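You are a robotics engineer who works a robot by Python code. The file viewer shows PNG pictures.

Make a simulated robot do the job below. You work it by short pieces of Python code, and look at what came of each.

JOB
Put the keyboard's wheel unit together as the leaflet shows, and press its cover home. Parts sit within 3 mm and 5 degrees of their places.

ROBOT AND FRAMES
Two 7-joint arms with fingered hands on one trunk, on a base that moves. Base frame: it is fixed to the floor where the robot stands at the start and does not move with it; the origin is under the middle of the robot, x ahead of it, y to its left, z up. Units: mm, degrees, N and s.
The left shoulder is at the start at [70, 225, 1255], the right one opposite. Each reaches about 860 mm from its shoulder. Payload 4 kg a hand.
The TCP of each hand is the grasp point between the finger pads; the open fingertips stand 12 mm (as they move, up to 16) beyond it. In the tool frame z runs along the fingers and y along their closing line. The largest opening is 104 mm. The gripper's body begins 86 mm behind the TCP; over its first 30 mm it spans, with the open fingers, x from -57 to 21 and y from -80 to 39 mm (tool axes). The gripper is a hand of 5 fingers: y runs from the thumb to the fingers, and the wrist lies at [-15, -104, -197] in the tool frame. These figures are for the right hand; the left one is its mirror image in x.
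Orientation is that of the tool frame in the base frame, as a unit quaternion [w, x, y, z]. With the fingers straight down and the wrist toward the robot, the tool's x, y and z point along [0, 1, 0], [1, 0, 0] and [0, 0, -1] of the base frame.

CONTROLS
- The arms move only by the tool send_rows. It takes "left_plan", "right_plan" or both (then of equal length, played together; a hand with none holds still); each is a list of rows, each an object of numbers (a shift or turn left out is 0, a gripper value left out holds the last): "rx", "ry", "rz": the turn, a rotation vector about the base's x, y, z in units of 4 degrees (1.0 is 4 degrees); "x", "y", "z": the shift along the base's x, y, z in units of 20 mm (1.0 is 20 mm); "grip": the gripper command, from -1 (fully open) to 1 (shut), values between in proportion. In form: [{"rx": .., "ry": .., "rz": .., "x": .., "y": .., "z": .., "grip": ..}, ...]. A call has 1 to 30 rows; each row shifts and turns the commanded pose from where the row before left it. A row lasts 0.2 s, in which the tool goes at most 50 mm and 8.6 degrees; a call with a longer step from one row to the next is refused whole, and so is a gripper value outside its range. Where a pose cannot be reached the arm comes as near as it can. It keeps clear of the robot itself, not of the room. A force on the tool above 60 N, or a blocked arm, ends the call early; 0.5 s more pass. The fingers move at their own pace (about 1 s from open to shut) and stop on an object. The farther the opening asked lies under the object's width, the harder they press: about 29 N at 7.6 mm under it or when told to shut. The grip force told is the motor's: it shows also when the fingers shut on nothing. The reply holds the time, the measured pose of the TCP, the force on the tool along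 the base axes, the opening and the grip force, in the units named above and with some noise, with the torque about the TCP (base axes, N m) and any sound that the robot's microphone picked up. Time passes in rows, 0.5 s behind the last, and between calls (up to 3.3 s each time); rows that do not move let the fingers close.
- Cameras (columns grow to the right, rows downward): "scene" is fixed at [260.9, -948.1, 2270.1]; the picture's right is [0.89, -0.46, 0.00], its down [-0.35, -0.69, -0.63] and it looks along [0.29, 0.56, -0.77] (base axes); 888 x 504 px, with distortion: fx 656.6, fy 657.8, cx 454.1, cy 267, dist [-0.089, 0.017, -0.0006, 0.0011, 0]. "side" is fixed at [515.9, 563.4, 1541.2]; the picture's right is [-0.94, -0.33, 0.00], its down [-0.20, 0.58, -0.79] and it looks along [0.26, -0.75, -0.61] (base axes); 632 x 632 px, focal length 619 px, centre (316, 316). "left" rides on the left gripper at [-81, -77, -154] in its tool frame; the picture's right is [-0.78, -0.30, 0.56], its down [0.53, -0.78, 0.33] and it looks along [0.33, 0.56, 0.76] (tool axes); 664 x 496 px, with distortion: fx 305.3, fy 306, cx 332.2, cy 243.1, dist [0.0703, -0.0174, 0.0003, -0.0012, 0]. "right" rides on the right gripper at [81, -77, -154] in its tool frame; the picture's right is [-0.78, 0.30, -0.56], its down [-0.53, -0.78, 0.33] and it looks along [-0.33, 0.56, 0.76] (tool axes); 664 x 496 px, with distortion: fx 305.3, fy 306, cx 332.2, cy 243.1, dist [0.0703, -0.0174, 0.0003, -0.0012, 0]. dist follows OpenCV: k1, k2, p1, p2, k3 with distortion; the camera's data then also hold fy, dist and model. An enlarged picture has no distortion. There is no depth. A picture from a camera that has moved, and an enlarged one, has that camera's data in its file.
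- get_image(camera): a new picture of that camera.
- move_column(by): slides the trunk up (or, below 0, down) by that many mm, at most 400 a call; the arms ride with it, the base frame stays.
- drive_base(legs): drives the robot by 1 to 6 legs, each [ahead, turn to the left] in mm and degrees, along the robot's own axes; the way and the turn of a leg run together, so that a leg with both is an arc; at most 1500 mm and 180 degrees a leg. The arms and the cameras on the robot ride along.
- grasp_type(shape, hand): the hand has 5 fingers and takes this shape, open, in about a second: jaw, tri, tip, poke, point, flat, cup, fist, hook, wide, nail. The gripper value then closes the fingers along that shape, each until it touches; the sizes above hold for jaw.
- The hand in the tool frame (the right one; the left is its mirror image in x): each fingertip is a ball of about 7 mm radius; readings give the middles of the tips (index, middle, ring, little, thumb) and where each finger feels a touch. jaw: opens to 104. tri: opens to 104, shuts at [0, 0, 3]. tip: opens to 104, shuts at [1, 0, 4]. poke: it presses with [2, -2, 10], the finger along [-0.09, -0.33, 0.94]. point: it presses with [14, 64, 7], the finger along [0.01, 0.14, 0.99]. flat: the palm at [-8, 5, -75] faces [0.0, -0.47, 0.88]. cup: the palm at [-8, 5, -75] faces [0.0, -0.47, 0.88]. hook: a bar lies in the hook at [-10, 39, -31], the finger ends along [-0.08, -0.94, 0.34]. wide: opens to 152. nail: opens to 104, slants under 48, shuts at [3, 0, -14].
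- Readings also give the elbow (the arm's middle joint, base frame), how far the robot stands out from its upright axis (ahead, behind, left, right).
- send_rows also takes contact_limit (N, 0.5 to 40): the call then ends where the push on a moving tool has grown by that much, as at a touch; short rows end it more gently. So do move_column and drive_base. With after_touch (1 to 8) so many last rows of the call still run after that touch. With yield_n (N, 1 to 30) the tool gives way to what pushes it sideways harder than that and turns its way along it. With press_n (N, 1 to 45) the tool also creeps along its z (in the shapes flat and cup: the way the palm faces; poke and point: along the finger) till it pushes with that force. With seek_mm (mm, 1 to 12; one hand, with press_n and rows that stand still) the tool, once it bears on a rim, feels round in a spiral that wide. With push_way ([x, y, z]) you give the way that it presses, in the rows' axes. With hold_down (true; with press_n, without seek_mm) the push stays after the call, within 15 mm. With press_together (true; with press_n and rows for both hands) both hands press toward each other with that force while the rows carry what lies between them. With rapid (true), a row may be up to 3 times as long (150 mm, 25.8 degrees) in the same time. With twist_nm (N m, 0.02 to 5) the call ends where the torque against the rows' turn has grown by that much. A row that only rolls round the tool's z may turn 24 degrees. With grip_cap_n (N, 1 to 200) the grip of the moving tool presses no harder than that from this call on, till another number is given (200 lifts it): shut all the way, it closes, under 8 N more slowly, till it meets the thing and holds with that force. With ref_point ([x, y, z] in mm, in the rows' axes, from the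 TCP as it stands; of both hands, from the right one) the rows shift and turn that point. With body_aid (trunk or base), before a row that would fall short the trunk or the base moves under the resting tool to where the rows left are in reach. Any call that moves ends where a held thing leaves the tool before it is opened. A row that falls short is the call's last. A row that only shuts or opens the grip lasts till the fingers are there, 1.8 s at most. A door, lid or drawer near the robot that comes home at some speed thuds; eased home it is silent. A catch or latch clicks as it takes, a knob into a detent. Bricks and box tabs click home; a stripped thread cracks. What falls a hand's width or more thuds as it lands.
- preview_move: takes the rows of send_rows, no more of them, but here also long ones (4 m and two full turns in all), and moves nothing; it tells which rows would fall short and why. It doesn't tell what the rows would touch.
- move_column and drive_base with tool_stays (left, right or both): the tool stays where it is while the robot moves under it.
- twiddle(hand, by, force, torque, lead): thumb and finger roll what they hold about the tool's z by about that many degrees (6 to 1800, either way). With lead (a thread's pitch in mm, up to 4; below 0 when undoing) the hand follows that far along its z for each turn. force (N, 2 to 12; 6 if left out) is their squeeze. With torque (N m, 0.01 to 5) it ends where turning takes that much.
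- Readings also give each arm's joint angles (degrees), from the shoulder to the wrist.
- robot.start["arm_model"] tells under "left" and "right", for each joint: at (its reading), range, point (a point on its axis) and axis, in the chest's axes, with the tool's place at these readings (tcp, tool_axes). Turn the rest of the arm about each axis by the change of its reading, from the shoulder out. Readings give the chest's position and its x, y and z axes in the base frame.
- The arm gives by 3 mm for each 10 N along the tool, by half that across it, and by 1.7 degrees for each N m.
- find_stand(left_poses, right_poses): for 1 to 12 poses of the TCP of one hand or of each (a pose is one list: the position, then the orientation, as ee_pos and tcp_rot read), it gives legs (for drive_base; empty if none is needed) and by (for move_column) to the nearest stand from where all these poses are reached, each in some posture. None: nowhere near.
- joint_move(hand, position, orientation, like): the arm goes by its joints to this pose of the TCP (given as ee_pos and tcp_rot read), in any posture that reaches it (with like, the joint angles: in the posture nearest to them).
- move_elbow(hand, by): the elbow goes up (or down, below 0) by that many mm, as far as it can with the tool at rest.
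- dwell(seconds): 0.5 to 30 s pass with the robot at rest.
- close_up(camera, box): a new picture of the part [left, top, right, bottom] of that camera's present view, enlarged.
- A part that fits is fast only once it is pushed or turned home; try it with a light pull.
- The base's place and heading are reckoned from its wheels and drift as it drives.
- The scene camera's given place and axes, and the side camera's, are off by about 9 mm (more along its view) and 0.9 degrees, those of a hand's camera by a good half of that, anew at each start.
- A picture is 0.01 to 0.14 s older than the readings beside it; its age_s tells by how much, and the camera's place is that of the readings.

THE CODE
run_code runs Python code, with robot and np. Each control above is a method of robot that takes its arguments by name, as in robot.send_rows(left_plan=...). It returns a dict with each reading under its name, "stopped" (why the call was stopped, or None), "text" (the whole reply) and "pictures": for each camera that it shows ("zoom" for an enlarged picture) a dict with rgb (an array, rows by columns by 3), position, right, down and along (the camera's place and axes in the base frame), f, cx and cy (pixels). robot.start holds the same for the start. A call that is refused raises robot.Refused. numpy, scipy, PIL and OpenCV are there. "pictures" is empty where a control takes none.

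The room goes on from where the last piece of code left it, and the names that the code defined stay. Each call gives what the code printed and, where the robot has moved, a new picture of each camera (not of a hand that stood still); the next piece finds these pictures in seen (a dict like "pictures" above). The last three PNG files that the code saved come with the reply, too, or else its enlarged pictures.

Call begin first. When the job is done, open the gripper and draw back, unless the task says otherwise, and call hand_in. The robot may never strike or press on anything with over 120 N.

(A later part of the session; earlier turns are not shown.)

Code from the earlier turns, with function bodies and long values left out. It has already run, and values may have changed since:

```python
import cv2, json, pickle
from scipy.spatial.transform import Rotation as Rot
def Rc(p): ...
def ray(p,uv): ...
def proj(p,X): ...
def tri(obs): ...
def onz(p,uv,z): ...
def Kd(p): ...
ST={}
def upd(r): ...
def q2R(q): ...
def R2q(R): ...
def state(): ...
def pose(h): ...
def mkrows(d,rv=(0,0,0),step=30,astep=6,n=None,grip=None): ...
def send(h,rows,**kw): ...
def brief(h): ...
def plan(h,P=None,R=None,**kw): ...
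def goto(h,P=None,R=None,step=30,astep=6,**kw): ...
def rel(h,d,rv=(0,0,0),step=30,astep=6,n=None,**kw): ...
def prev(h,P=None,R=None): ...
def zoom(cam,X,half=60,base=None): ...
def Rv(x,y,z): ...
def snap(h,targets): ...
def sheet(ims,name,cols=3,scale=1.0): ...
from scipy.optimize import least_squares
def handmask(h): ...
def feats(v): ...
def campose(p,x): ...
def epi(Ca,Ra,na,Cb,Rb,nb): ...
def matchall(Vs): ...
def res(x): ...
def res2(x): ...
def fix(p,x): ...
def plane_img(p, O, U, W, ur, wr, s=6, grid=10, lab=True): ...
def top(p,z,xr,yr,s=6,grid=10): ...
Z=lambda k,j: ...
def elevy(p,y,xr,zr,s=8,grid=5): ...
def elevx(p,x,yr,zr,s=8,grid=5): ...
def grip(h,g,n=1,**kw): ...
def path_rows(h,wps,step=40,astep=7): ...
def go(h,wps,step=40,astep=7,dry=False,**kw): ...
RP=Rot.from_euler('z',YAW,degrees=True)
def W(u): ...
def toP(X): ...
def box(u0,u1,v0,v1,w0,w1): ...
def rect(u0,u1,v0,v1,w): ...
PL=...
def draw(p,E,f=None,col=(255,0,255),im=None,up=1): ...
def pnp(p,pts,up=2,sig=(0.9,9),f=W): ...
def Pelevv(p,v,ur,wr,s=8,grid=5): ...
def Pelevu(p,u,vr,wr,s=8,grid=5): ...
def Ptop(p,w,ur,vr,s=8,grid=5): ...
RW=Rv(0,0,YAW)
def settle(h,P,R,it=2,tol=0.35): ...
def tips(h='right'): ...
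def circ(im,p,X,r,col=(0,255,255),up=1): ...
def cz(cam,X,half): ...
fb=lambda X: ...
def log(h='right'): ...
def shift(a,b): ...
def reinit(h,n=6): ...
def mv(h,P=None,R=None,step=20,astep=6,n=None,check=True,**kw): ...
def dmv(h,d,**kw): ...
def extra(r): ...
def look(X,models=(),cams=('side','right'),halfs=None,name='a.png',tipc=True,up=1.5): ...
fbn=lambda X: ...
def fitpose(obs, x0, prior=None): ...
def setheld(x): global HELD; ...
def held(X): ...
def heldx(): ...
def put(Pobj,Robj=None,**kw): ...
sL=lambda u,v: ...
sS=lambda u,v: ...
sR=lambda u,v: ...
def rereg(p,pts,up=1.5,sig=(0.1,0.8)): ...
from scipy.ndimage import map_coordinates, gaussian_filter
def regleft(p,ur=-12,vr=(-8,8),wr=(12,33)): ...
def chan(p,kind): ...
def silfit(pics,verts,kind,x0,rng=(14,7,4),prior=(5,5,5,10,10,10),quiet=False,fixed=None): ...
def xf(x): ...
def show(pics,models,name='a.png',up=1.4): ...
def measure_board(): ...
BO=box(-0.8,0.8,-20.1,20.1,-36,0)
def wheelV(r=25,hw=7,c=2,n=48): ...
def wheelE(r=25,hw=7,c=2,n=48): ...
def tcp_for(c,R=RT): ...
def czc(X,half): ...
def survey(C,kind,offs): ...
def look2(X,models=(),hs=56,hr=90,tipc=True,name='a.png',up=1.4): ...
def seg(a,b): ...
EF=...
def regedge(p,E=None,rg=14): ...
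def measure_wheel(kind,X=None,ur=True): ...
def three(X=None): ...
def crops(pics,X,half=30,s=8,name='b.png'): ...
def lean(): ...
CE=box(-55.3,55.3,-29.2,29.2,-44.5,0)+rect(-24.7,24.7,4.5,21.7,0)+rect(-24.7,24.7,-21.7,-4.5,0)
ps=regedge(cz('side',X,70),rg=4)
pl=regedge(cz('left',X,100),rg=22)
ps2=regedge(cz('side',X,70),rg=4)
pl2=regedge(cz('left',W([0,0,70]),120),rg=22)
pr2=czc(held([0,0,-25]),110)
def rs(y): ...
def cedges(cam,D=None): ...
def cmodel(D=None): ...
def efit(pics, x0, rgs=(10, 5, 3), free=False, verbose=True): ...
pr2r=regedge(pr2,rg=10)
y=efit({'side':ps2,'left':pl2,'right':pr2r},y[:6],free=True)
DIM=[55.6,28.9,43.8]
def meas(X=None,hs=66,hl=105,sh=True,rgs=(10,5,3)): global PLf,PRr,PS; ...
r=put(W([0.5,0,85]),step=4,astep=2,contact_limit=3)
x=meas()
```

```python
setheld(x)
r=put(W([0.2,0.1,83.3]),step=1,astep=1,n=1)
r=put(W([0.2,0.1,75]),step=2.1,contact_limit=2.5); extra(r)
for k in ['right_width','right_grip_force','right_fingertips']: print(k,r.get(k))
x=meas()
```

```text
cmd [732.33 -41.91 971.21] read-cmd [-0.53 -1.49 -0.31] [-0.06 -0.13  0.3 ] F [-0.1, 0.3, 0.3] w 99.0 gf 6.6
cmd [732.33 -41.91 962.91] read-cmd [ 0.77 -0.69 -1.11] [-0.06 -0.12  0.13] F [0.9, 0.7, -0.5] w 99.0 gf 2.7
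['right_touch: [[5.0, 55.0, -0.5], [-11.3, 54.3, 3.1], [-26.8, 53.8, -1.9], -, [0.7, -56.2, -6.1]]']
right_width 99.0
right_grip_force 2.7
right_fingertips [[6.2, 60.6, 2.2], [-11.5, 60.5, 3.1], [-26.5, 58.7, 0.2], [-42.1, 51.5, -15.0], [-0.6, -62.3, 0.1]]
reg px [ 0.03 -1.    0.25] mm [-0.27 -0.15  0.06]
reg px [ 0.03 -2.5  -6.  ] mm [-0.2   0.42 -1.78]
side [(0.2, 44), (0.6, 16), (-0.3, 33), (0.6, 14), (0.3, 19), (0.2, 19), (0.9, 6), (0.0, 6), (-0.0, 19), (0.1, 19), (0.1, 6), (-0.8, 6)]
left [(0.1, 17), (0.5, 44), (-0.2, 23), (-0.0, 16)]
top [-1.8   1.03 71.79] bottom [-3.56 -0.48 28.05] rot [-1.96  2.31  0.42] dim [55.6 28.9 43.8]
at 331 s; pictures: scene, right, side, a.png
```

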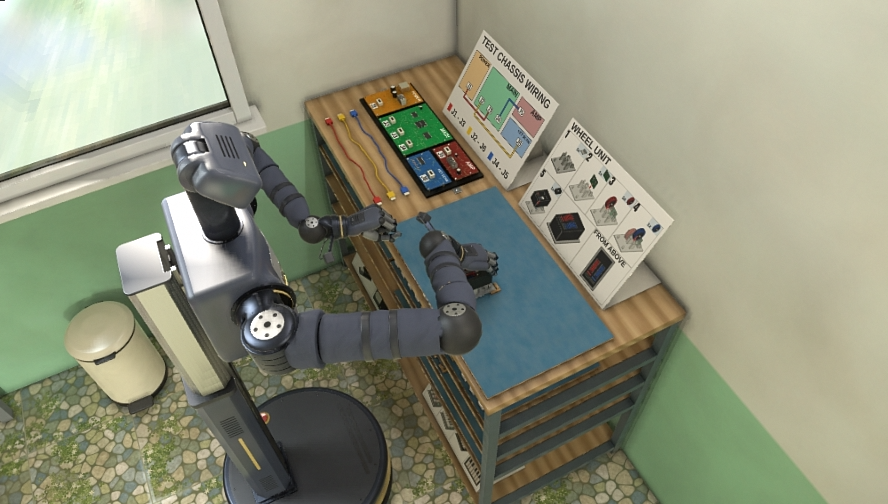

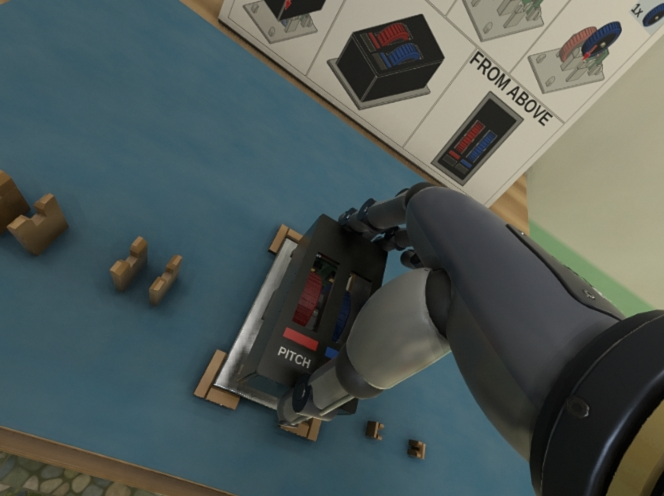

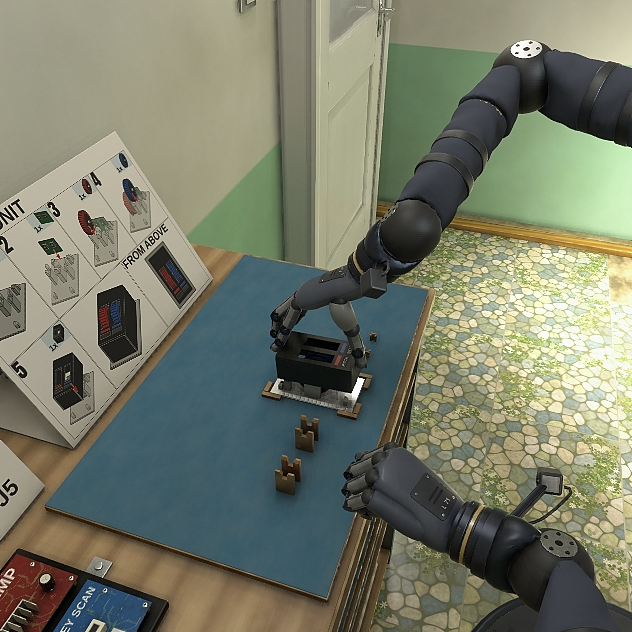

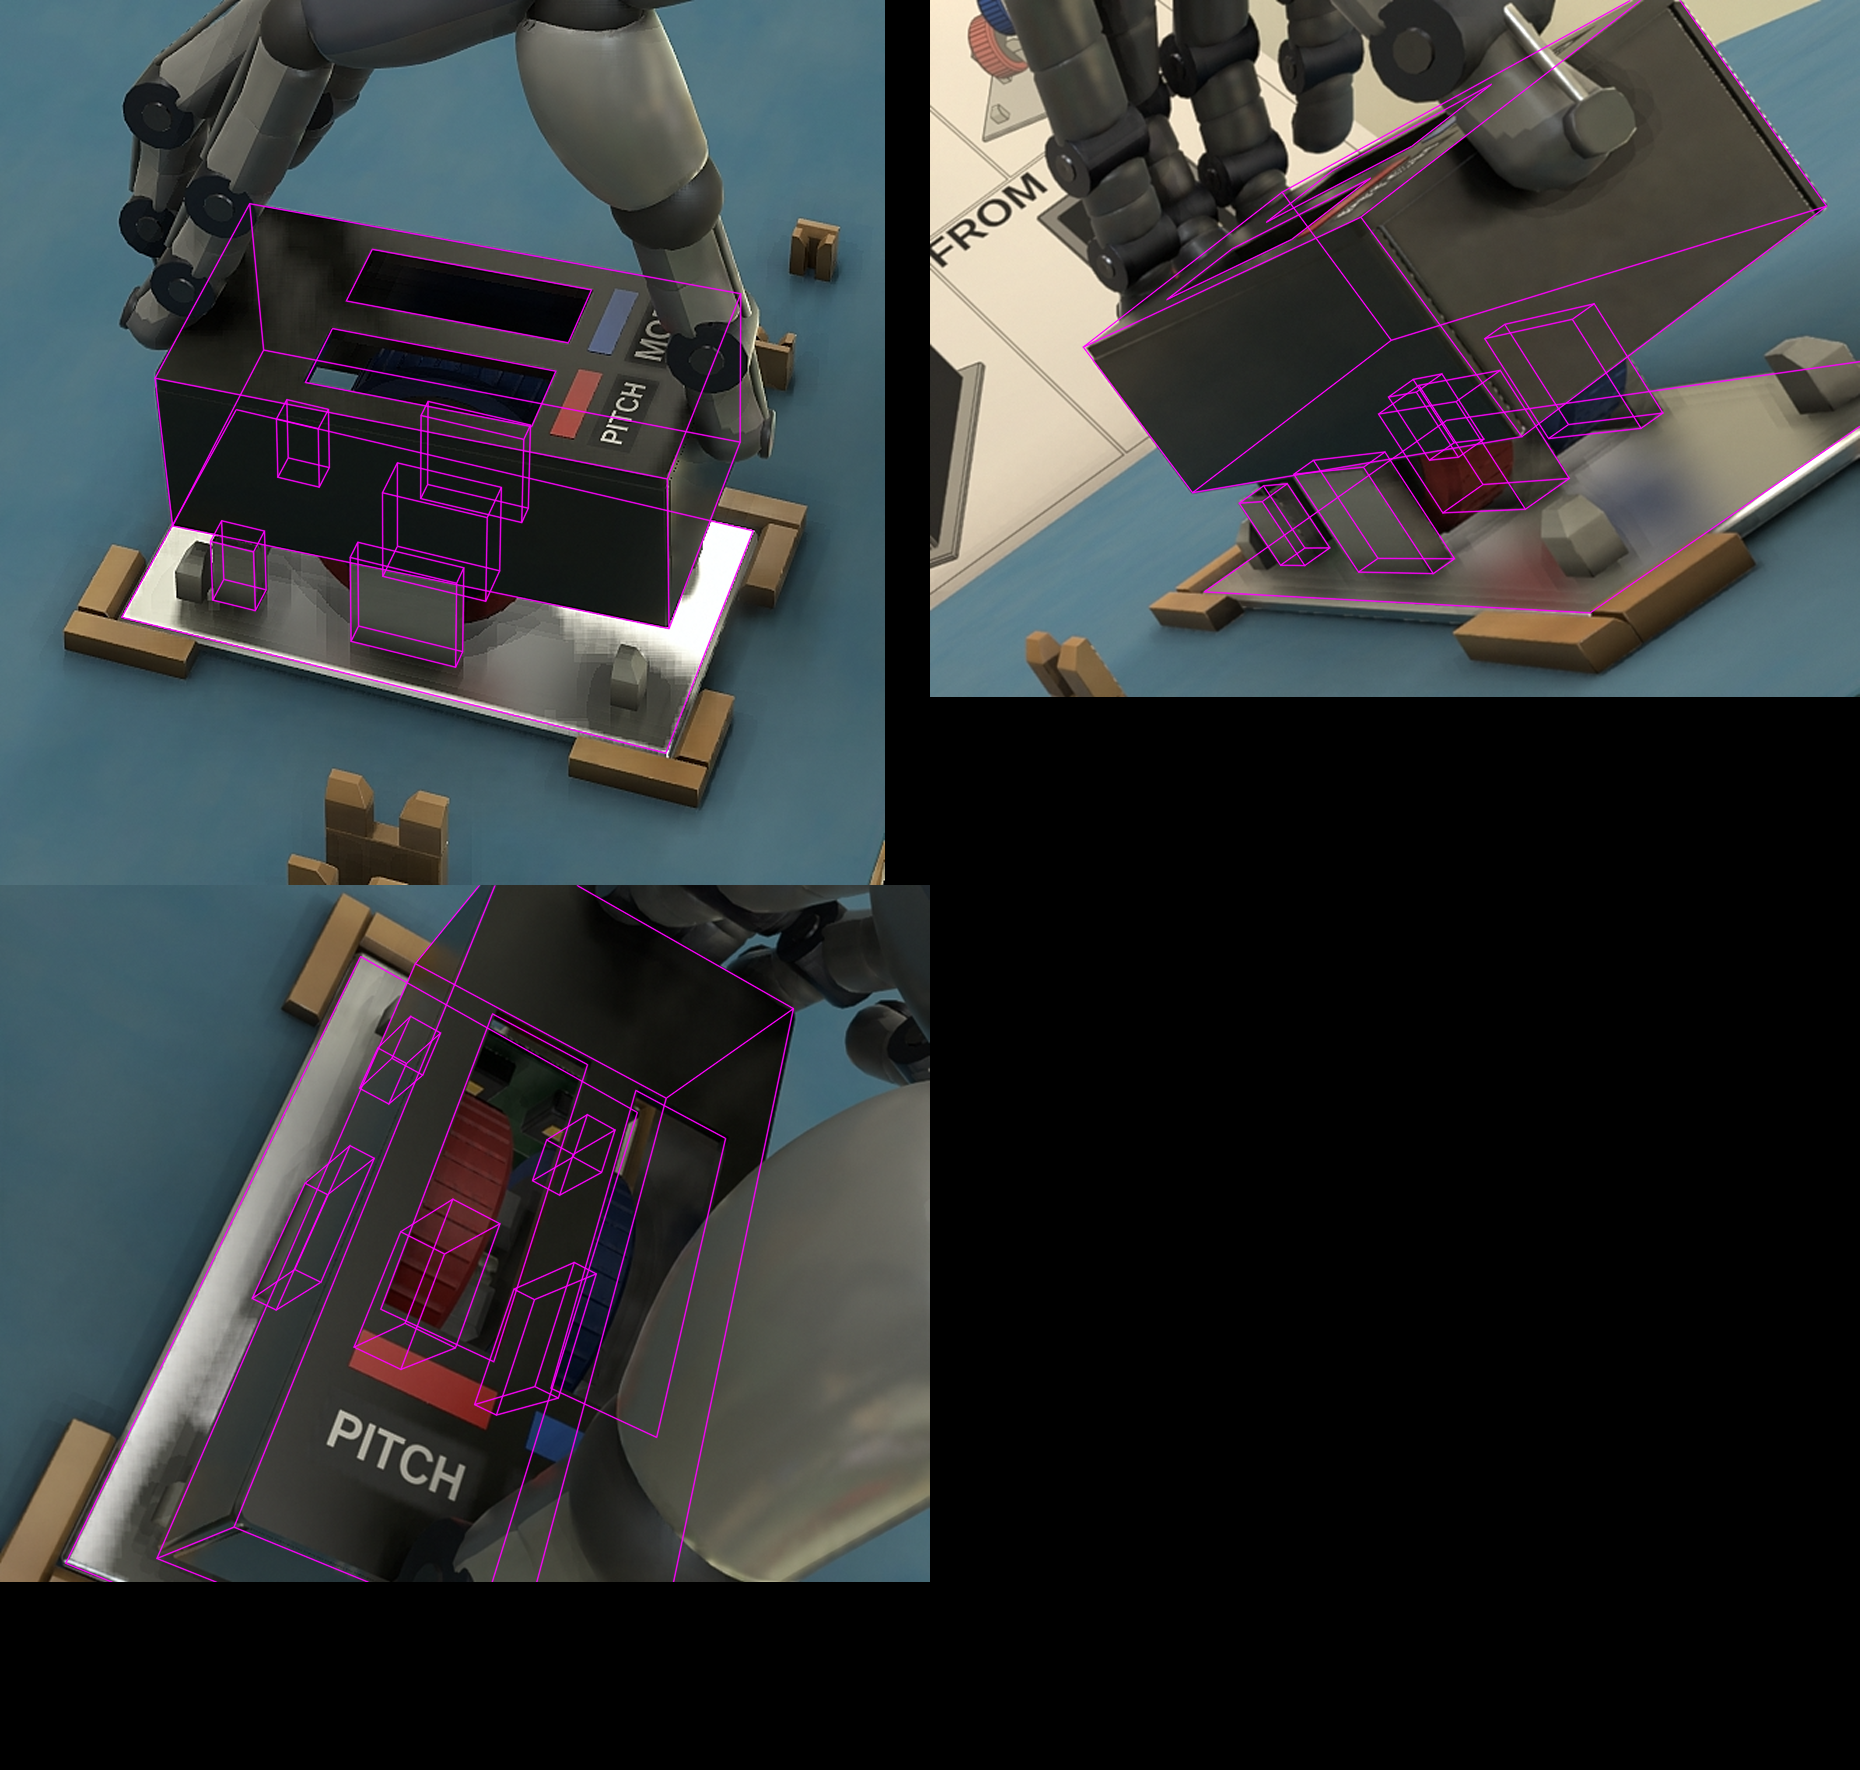

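```python
setheld(x)
r=put(W([0.6,0.2,57.5]),Robj=Rv(0,-0.5,0)*RP,step=5,astep=1.5,contact_limit=3,check=False); extra(r)
for k in ['right_width','right_grip_force','right_fingertips']: print(k,r.get(k))
x=meas(rgs=(16,8,4,3))
```

```text
STOPPED: stopped in row 10 (right hand): the force on the tool changed by as much as was asked; the commanded pose now lies on the row's line, as far along as the tool got
cmd [733.2 -42.5 961.5] read-cmd [0. 0. 0.] [0. 0. 0.] F [0.7, -0.3, -0.6] w 100.3 gf 10.7
['right_touch: [[6.2, 55.7, 2.1], [-11.1, 54.6, 3.2], [-26.9, 54.8, -3.6], -, [1.0, -54.2, -3.5]]']
right_width 100.3
right_grip_force 10.7
right_fingertips [[6.2, 60.6, 2.2], [-11.5, 60.5, 3.1], [-27.1, 59.4, -0.8], [-42.6, 52.1, -15.7], [0.7, -60.3, 1.6]]
reg px [0.02 1.25 2.25] mm [ 0.51 -0.27  0.54]
reg px [ 0.04 -3.   -6.  ] mm [-0.2   0.31 -1.86]
side [(0.1, 44), (0.2, 16), (-0.2, 33), (0.3, 15), (0.2, 19), (0.2, 19), (1.0, 6), (0.2, 6), (-0.0, 19), (-0.0, 19), (-0.4, 6), (-1.1, 6)]
left [(0.5, 17), (0.7, 44), (-0.0, 23), (0.0, 14)]
top [ 1.39  0.04 69.08] bottom [-6.55 -0.02 26.  ] rot [ 0.03 10.45  1.06] dim [55.6 28.9 43.8]
at 334 s; pictures: scene, right, side, a.png
```

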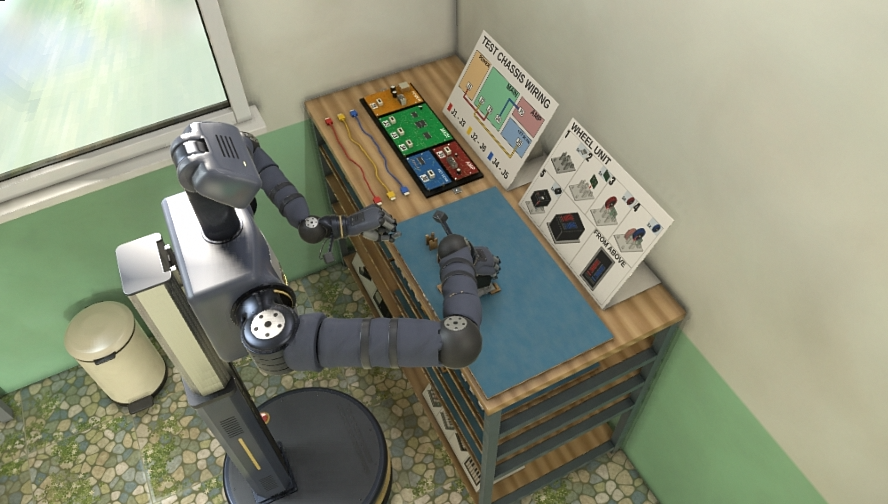

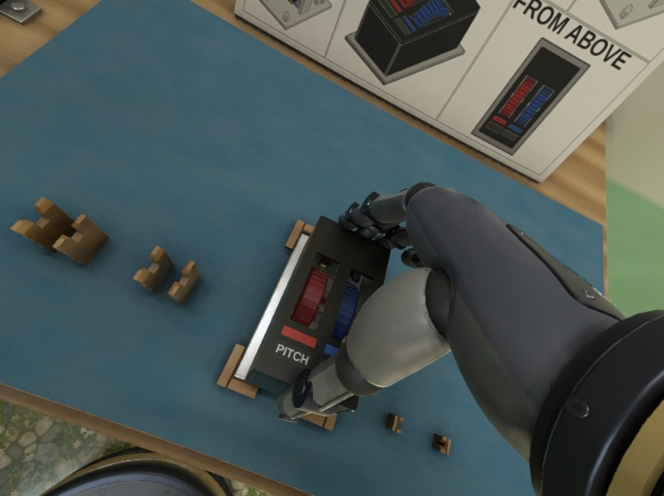

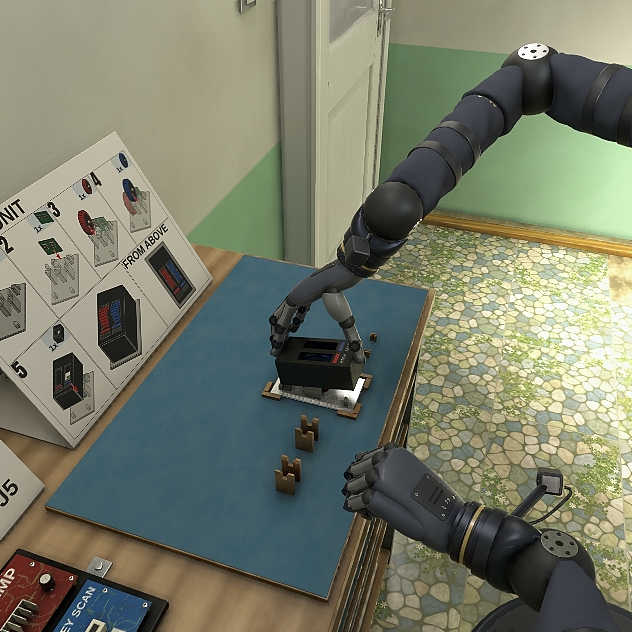

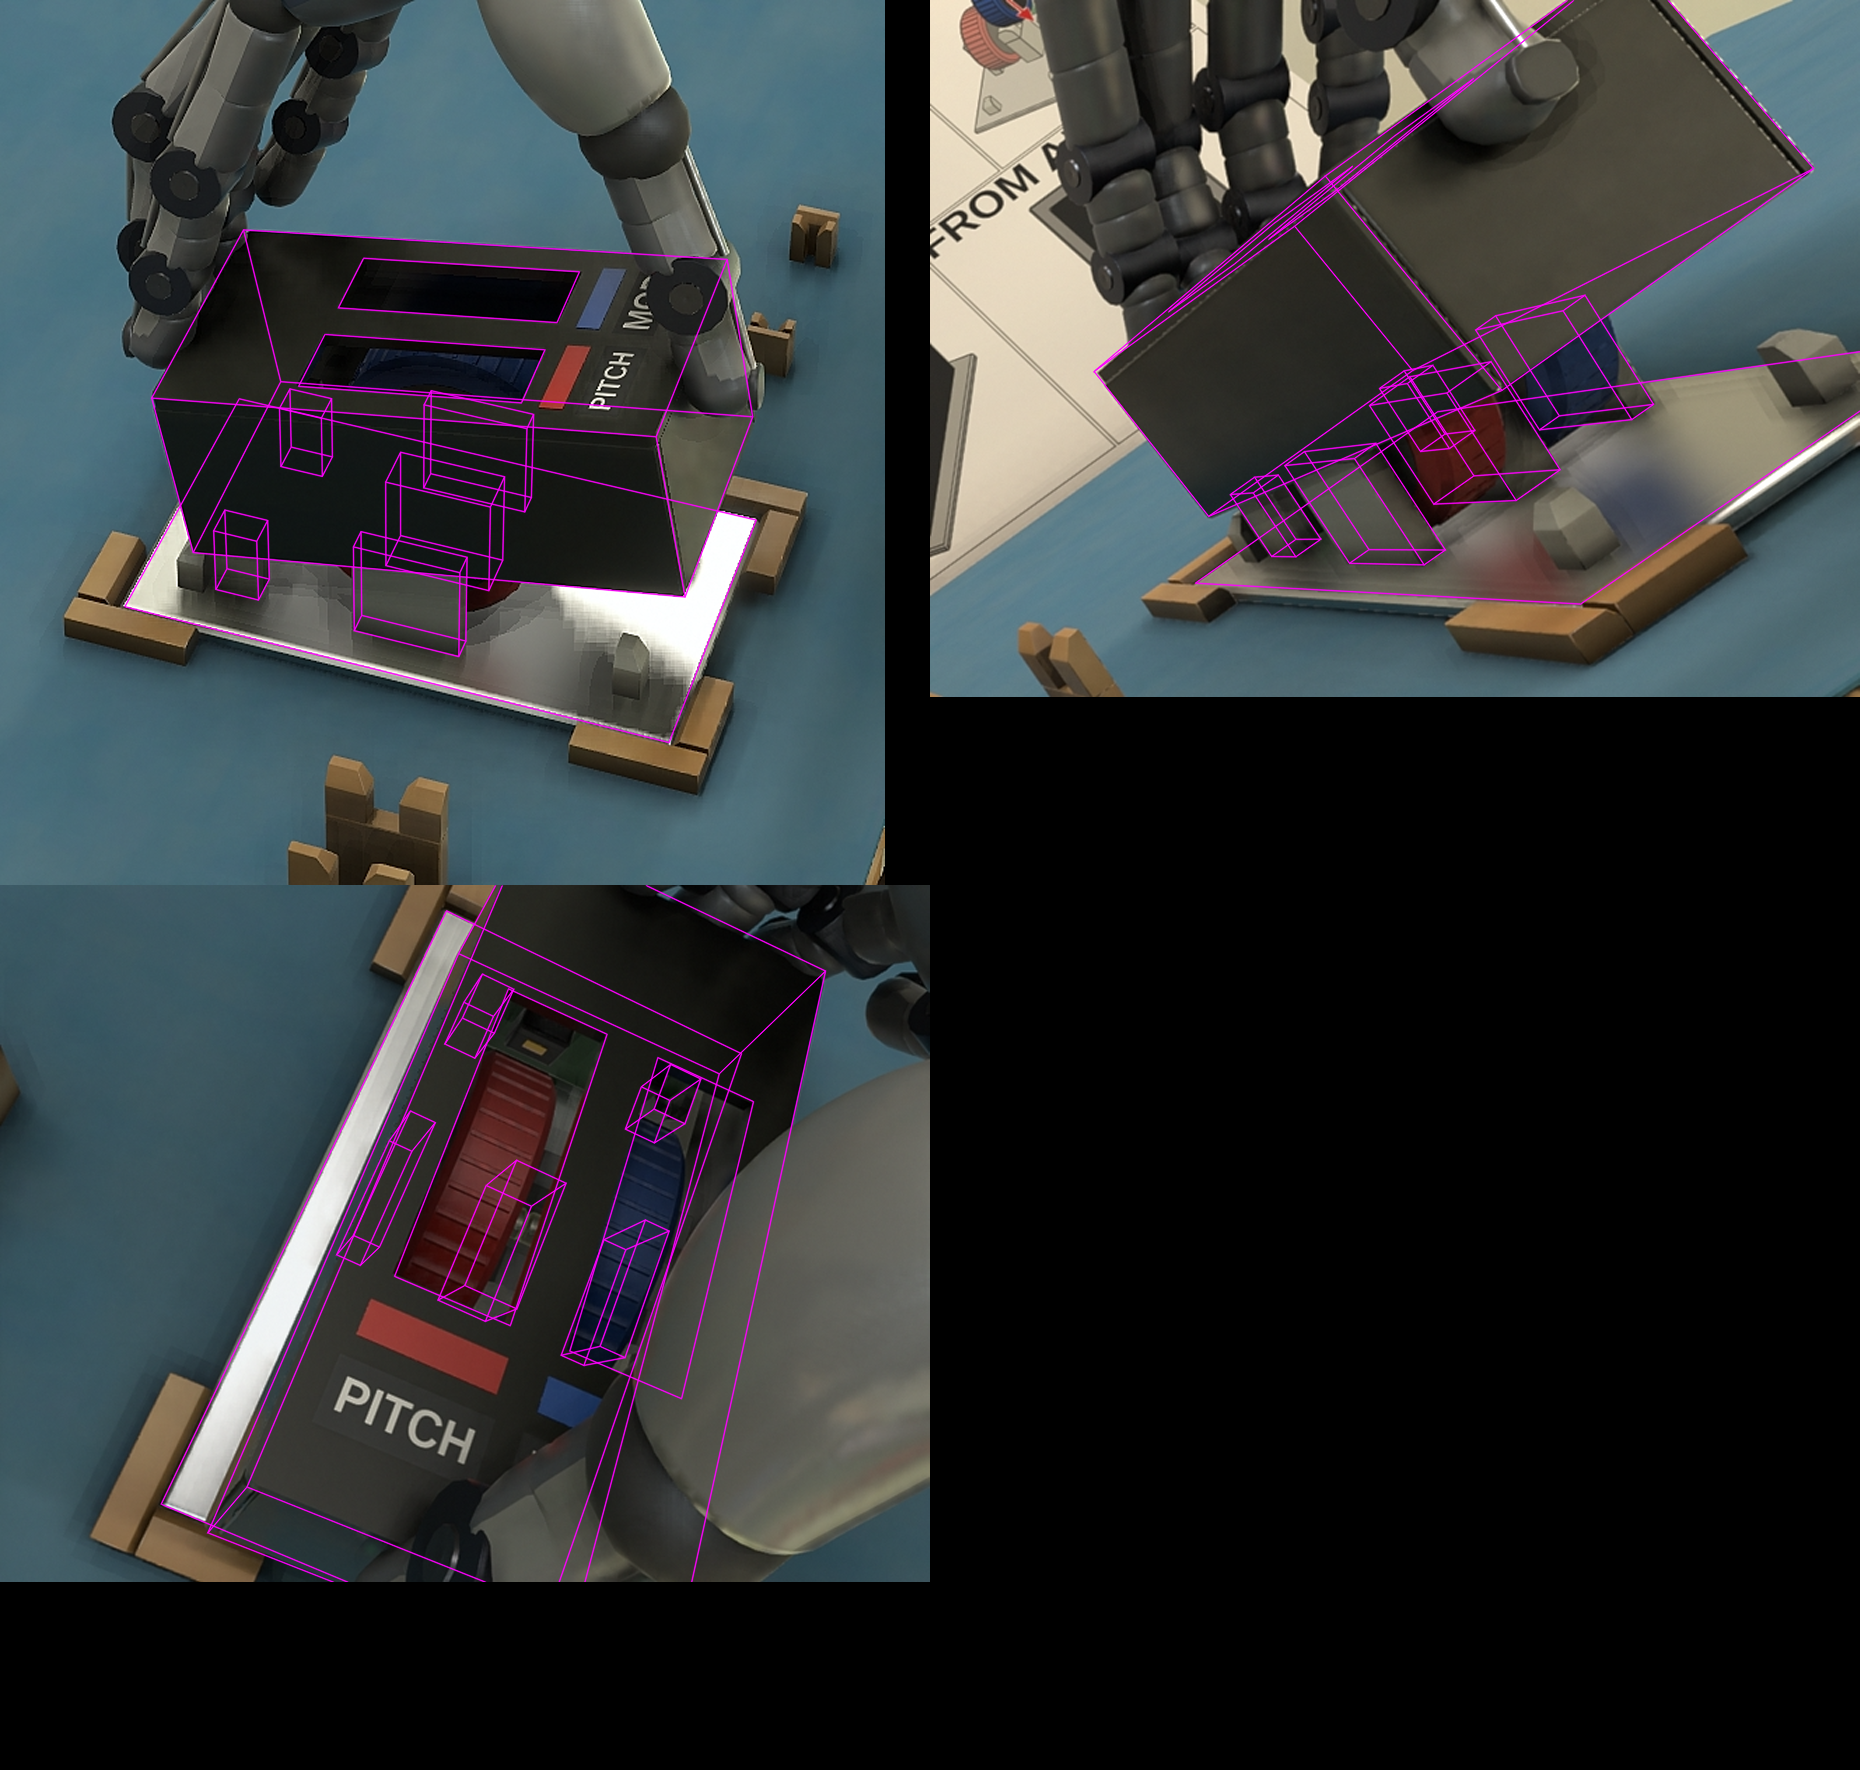

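```python
p,R=pose('right'); print(p,(R*RW.inv()).as_rotvec(degrees=True))
setheld(x)
Rt=RP*HELD[1].inv(); print('needed turn',(Rt*R.inv()).as_rotvec(degrees=True),'hand after',(Rt*RW.inv()).as_rotvec(degrees=True))
print('tcp target',W([0.8,0,68])-Rt.apply(HELD[0]), HELD[0])
print(np.round(np.array(BO),1).tolist()[:30])
Ee=lambda X: xf(x)(X)
tips=p+R.apply(np.array(ST['right_fingertips'],float)); Rc=Rot.from_rotvec(np.radians(x[3:])); print(Rc.inv().apply(tips-x[:3]))
tch=np.array([t for t in r['right_touch'] if t is not None],float); print(Rc.inv().apply(p+R.apply(tch)-x[:3]))
```

```text
[733.2 -42.5 961.5] [15.78  9.19 -0.28]
needed turn [  0.18 -10.45  -1.06] hand after [15.98 -1.34  0.13]
tcp target [732.99 -42.53 960.25] [-3.44  0.79 -2.78]
[[[-0.8, -20.1, -36.0], [0.8, -20.1, -36.0]], [[-0.8, -20.1, -36.0], [-0.8, 20.1, -36.0]], [[-0.8, -20.1, -36.0], [-0.8, -20.1, 0.0]], [[-0.8, -20.1, 0.0], [0.8, -20.1, 0.0]], [[-0.8, -20.1, 0.0], [-0.8, 20.1, 0.0]], [[-0.8, 20.1, -36.0], [-0.8, 20.1, 0.0]], [[-0.8, 20.1, -36.0], [0.8, 20.1, -36.0]], [[0.8, -20.1, -36.0], [0.8, 20.1, -36.0]], [[0.8, -20.1, -36.0], [0.8, -20.1, 0.0]], [[-0.8, 20.1, 0.0], [0.8, 20.1, 0.0]], [[0.8, -20.1, 0.0], [0.8, 20.1, 0.0]], [[0.8, 20.1, -36.0], [0.8, 20.1, 0.0]]]
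[[ 59.87  10.53  -0.42]
 [ 59.9   -6.24  -6.15]
 [ 58.79 -22.3   -6.72]
 [ 51.17 -41.29   3.13]
 [-60.96   5.29  -4.82]]
[[ 54.97  10.52  -0.46]
 [ 54.01  -5.81  -6.31]
 [ 54.11 -22.87  -4.11]
 [-55.01   4.17   0.34]]
at 334 s; pictures: none, as the robot has not moved
```

```python
r=put(W([0.8,0,67.5]),step=5,astep=3,contact_limit=3,check=False); extra(r)
for k in ['right_width','right_grip_force','right_fingertips']: print(k,r.get(k))
x=meas(rgs=(16,8,4,3))
```

```text
cmd [732.99 -42.53 959.75] read-cmd [-0.89  1.13  0.35] [-0.12 -0.05 -0.01] F [-0.8, -1.2, -0.7] w 105.6 gf 3.1
['right_touch: [[5.4, 55.3, 2.0], [-11.3, 54.9, 2.3], [-26.7, 54.6, -4.0], -, [0.0, -54.3, -3.3]]']
right_width 105.6
right_grip_force 3.1
right_fingertips [[6.2, 60.6, 2.2], [-11.9, 60.3, 3.0], [-27.1, 59.4, -0.8], [-43.2, 53.2, -16.6], [0.2, -62.3, 1.2]]
Traceback (most recent call last):
  File "code82", line 6, in meas
    PS=regedge(cz('side',X,hs),rg=4); PLf=regedge(cz('left',X,hl),rg=14); PRr=czc(held([0,5,-35]),110)
               ~~^^^^^^^^^^^^^
  File "code23", line 19, in cz
    return fix(zoom(cam,X,half,fix(base,XC[cam])),XC[cam])
                               ~~~^^^^^^^^^^^^^^
  File "code13", line 4, in fix
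    C,R=campose(p,x); q=dict(p); q['position']=C; q['right'],q['down'],q['along']=R[:,0],R[:,1],R[:,2]; return q
        ~~~~~~~^^^^^
  File "code12", line 22, in campose
    R=Rc(p); U,_,Wt=np.linalg.svd(R); R=U@Wt
TypeError: 'scipy.spatial.transform._rotation.Rotation' object is not callable
at 335 s; pictures: scene, right, side
```

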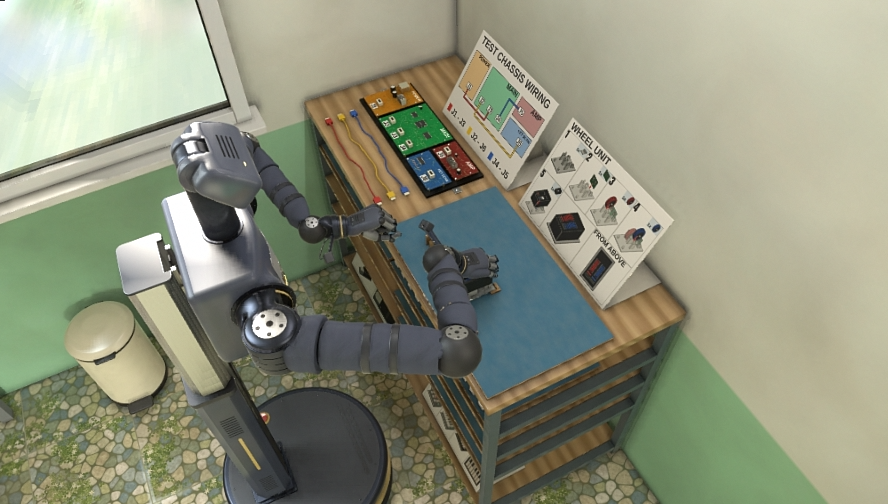

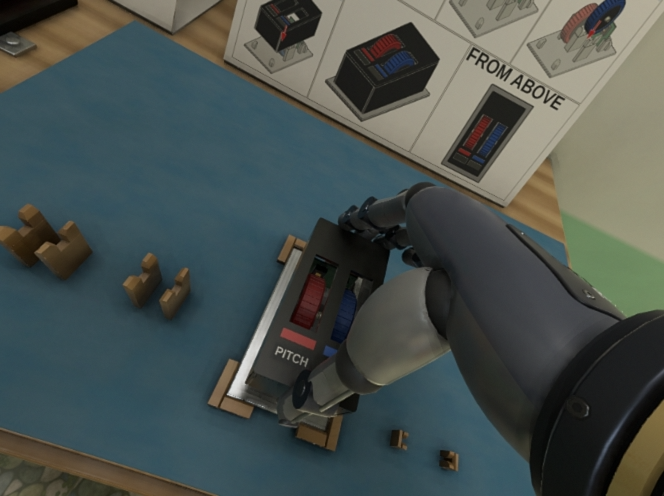

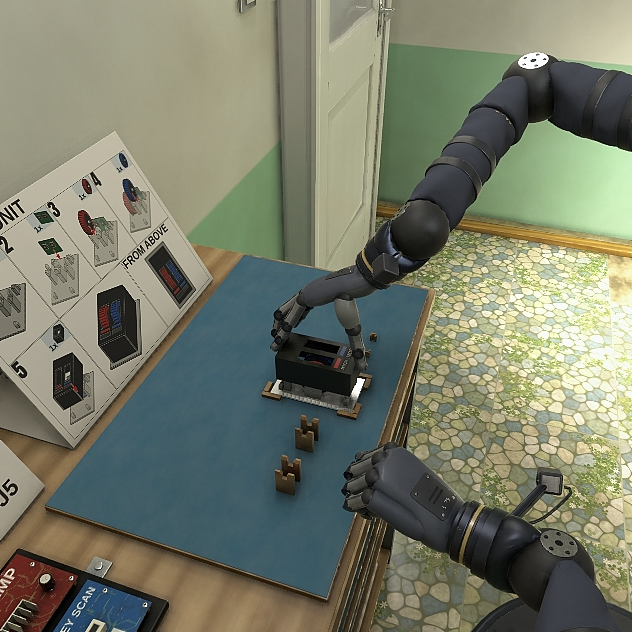

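```python
def Rc(p): return np.column_stack([p['right'],p['down'],p['along']]).astype(float)
x=meas(rgs=(16,8,4,3))
```

```text
reg px [0.02 0.75 3.25] mm [ 0.43 -0.51  0.78]
reg px [ 0.03 -2.   -4.75] mm [-0.16  0.33 -1.41]
side [(0.0, 44), (0.4, 16), (-0.5, 33), (1.0, 15), (0.5, 19), (0.6, 19), (1.2, 6), (0.4, 6), (-0.0, 19), (0.2, 19), (0.0, 6), (-0.8, 6)]
left [(0.3, 17), (1.3, 44), (-0.0, 23), (0.0, 16)]
top [-0.67  0.23 67.56] bottom [-0.59 -0.73 23.77] rot [-1.26 -0.11  0.33] dim [55.6 28.9 43.8]
at 335 s; pictures: a.png
```

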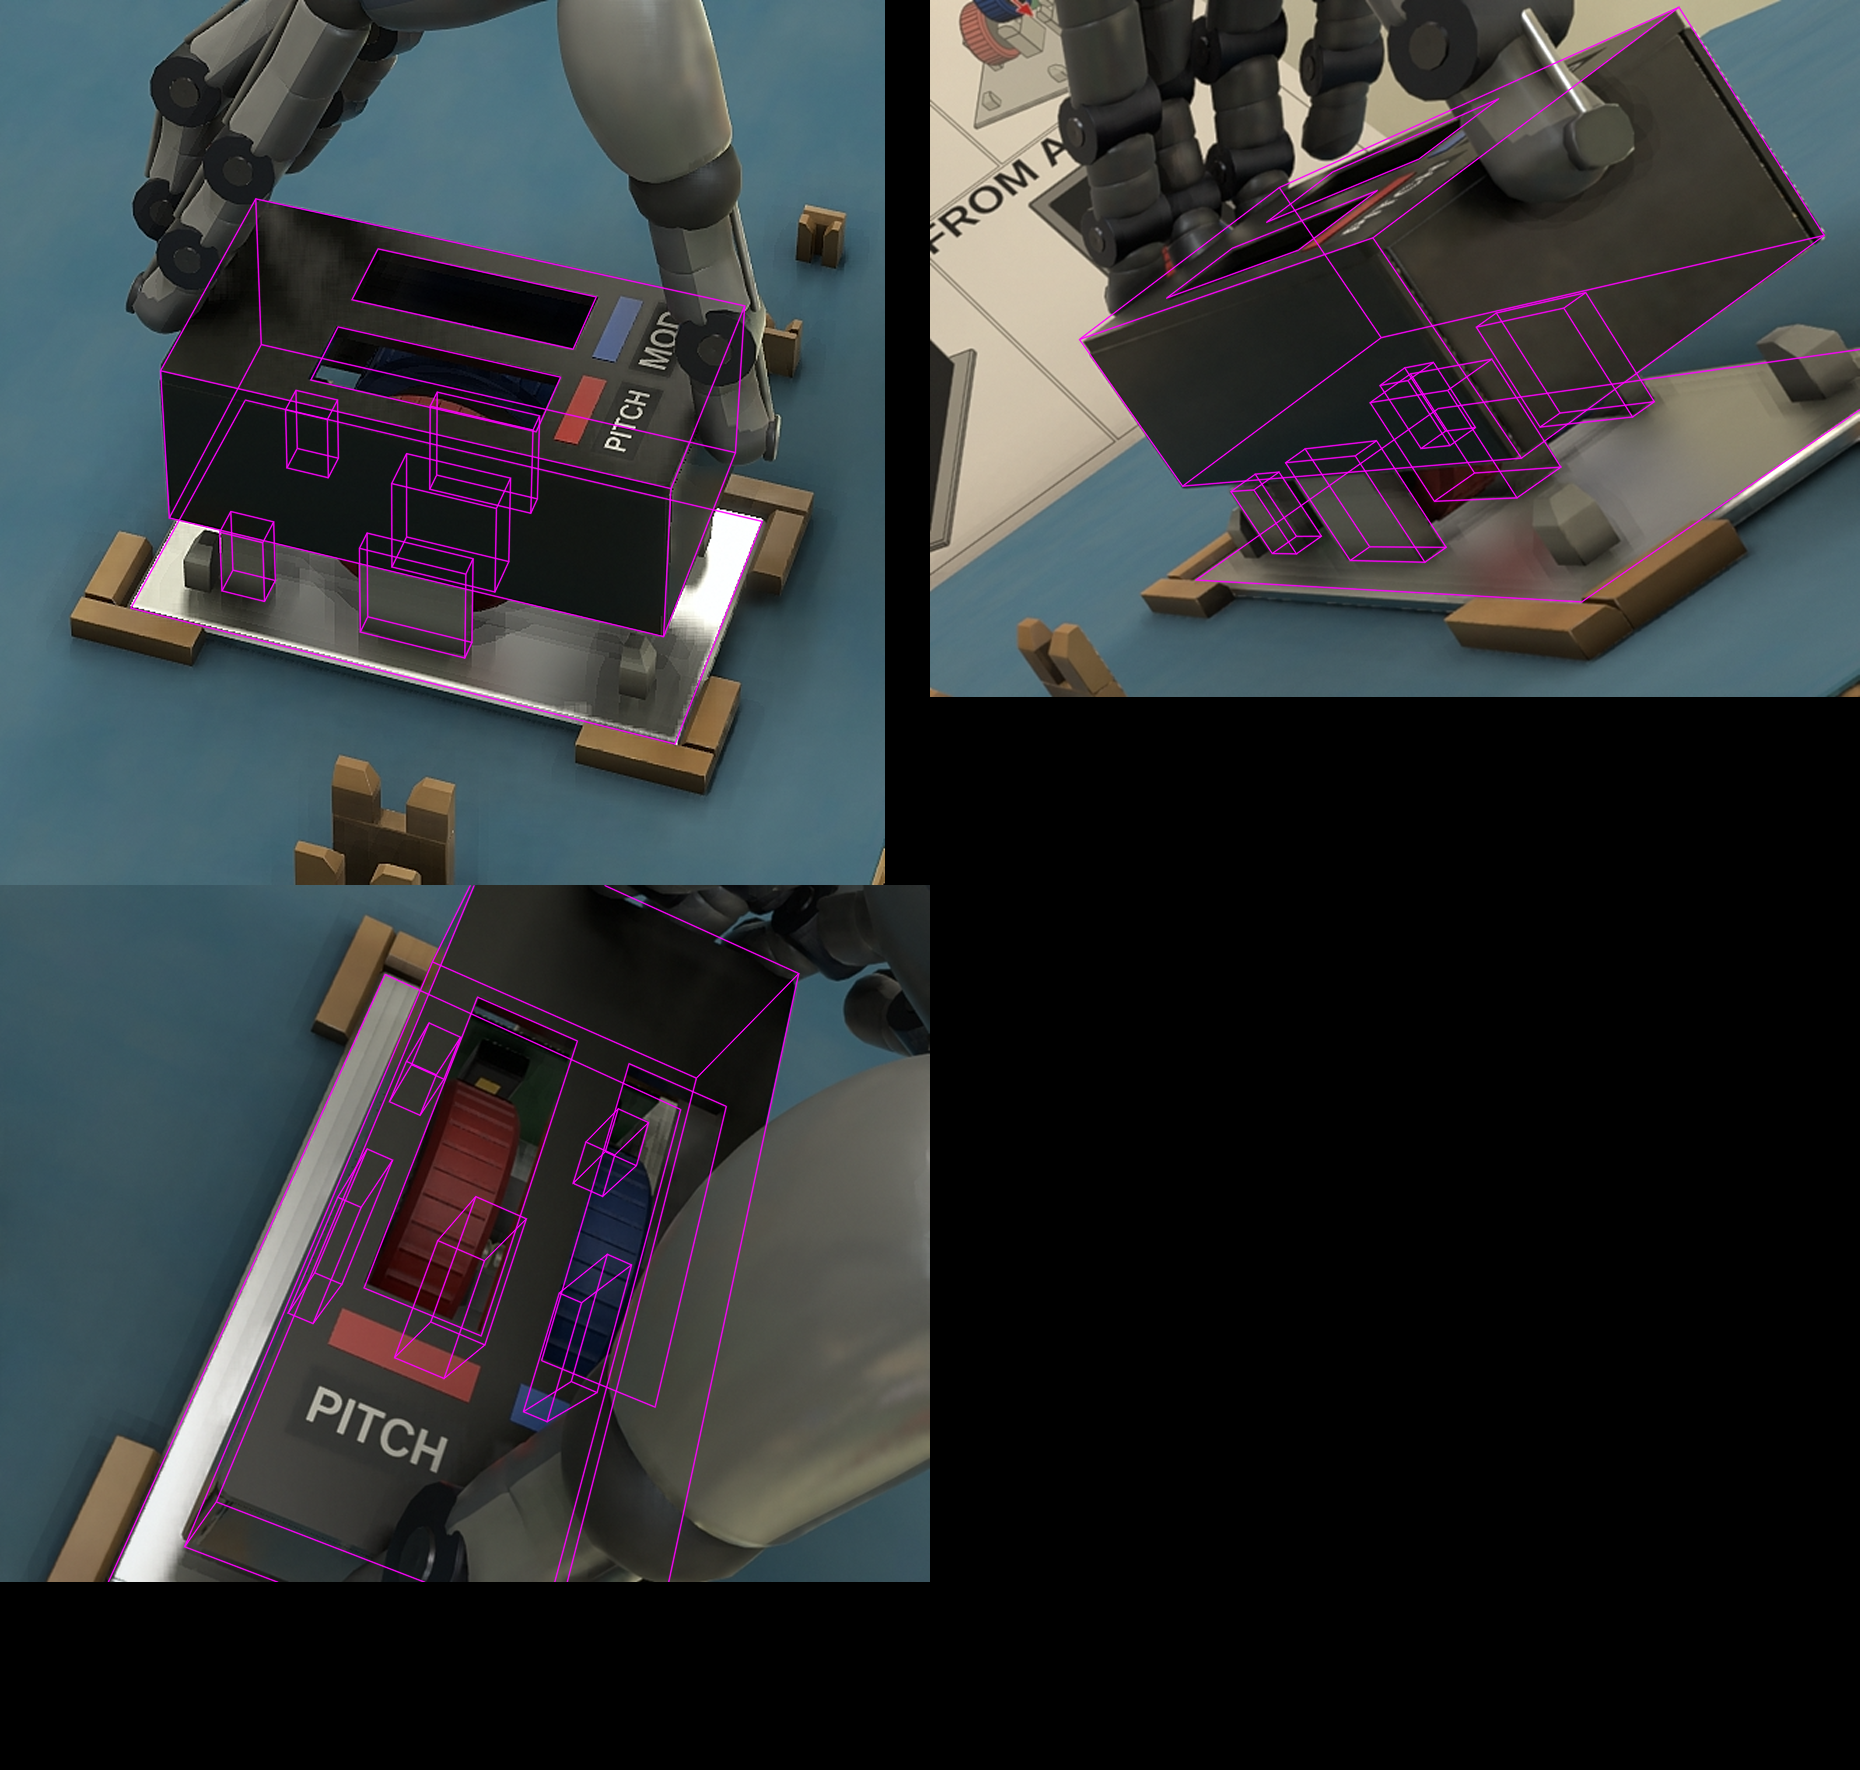

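```python
pb=czc(W([30,0,32]),45); pa=czc(W([0,0,30]),45)
def gam(p,g=0.5):
    q=dict(p); q['rgb']=(255*(p['rgb']/255.)**g).astype(np.uint8); return q
fb=lambda X: W(np.array(X,float)+[39.5,0,36])
ims=[]
for p_,ov in [(pb,0),(pb,1),(pa,0),(pa,1)]:
    q=gam(p_); im=cv2.resize(q['rgb'],None,fx=1.4,fy=1.4,interpolation=cv2.INTER_CUBIC)
    if ov:
        draw(q,BO,fb,im=im,up=1.4); draw(q,PL,W,im=im,up=1.4)
        draw(q,[((0,-26,28.3),(0,26,28.3))],W,im=im,up=1.4)
    ims.append(im)
sheet(ims,'a.png',2); print(toP(pb['position']))
```

```text
[-84.87  39.29 238.45]
at 335 s; pictures: a.png
```

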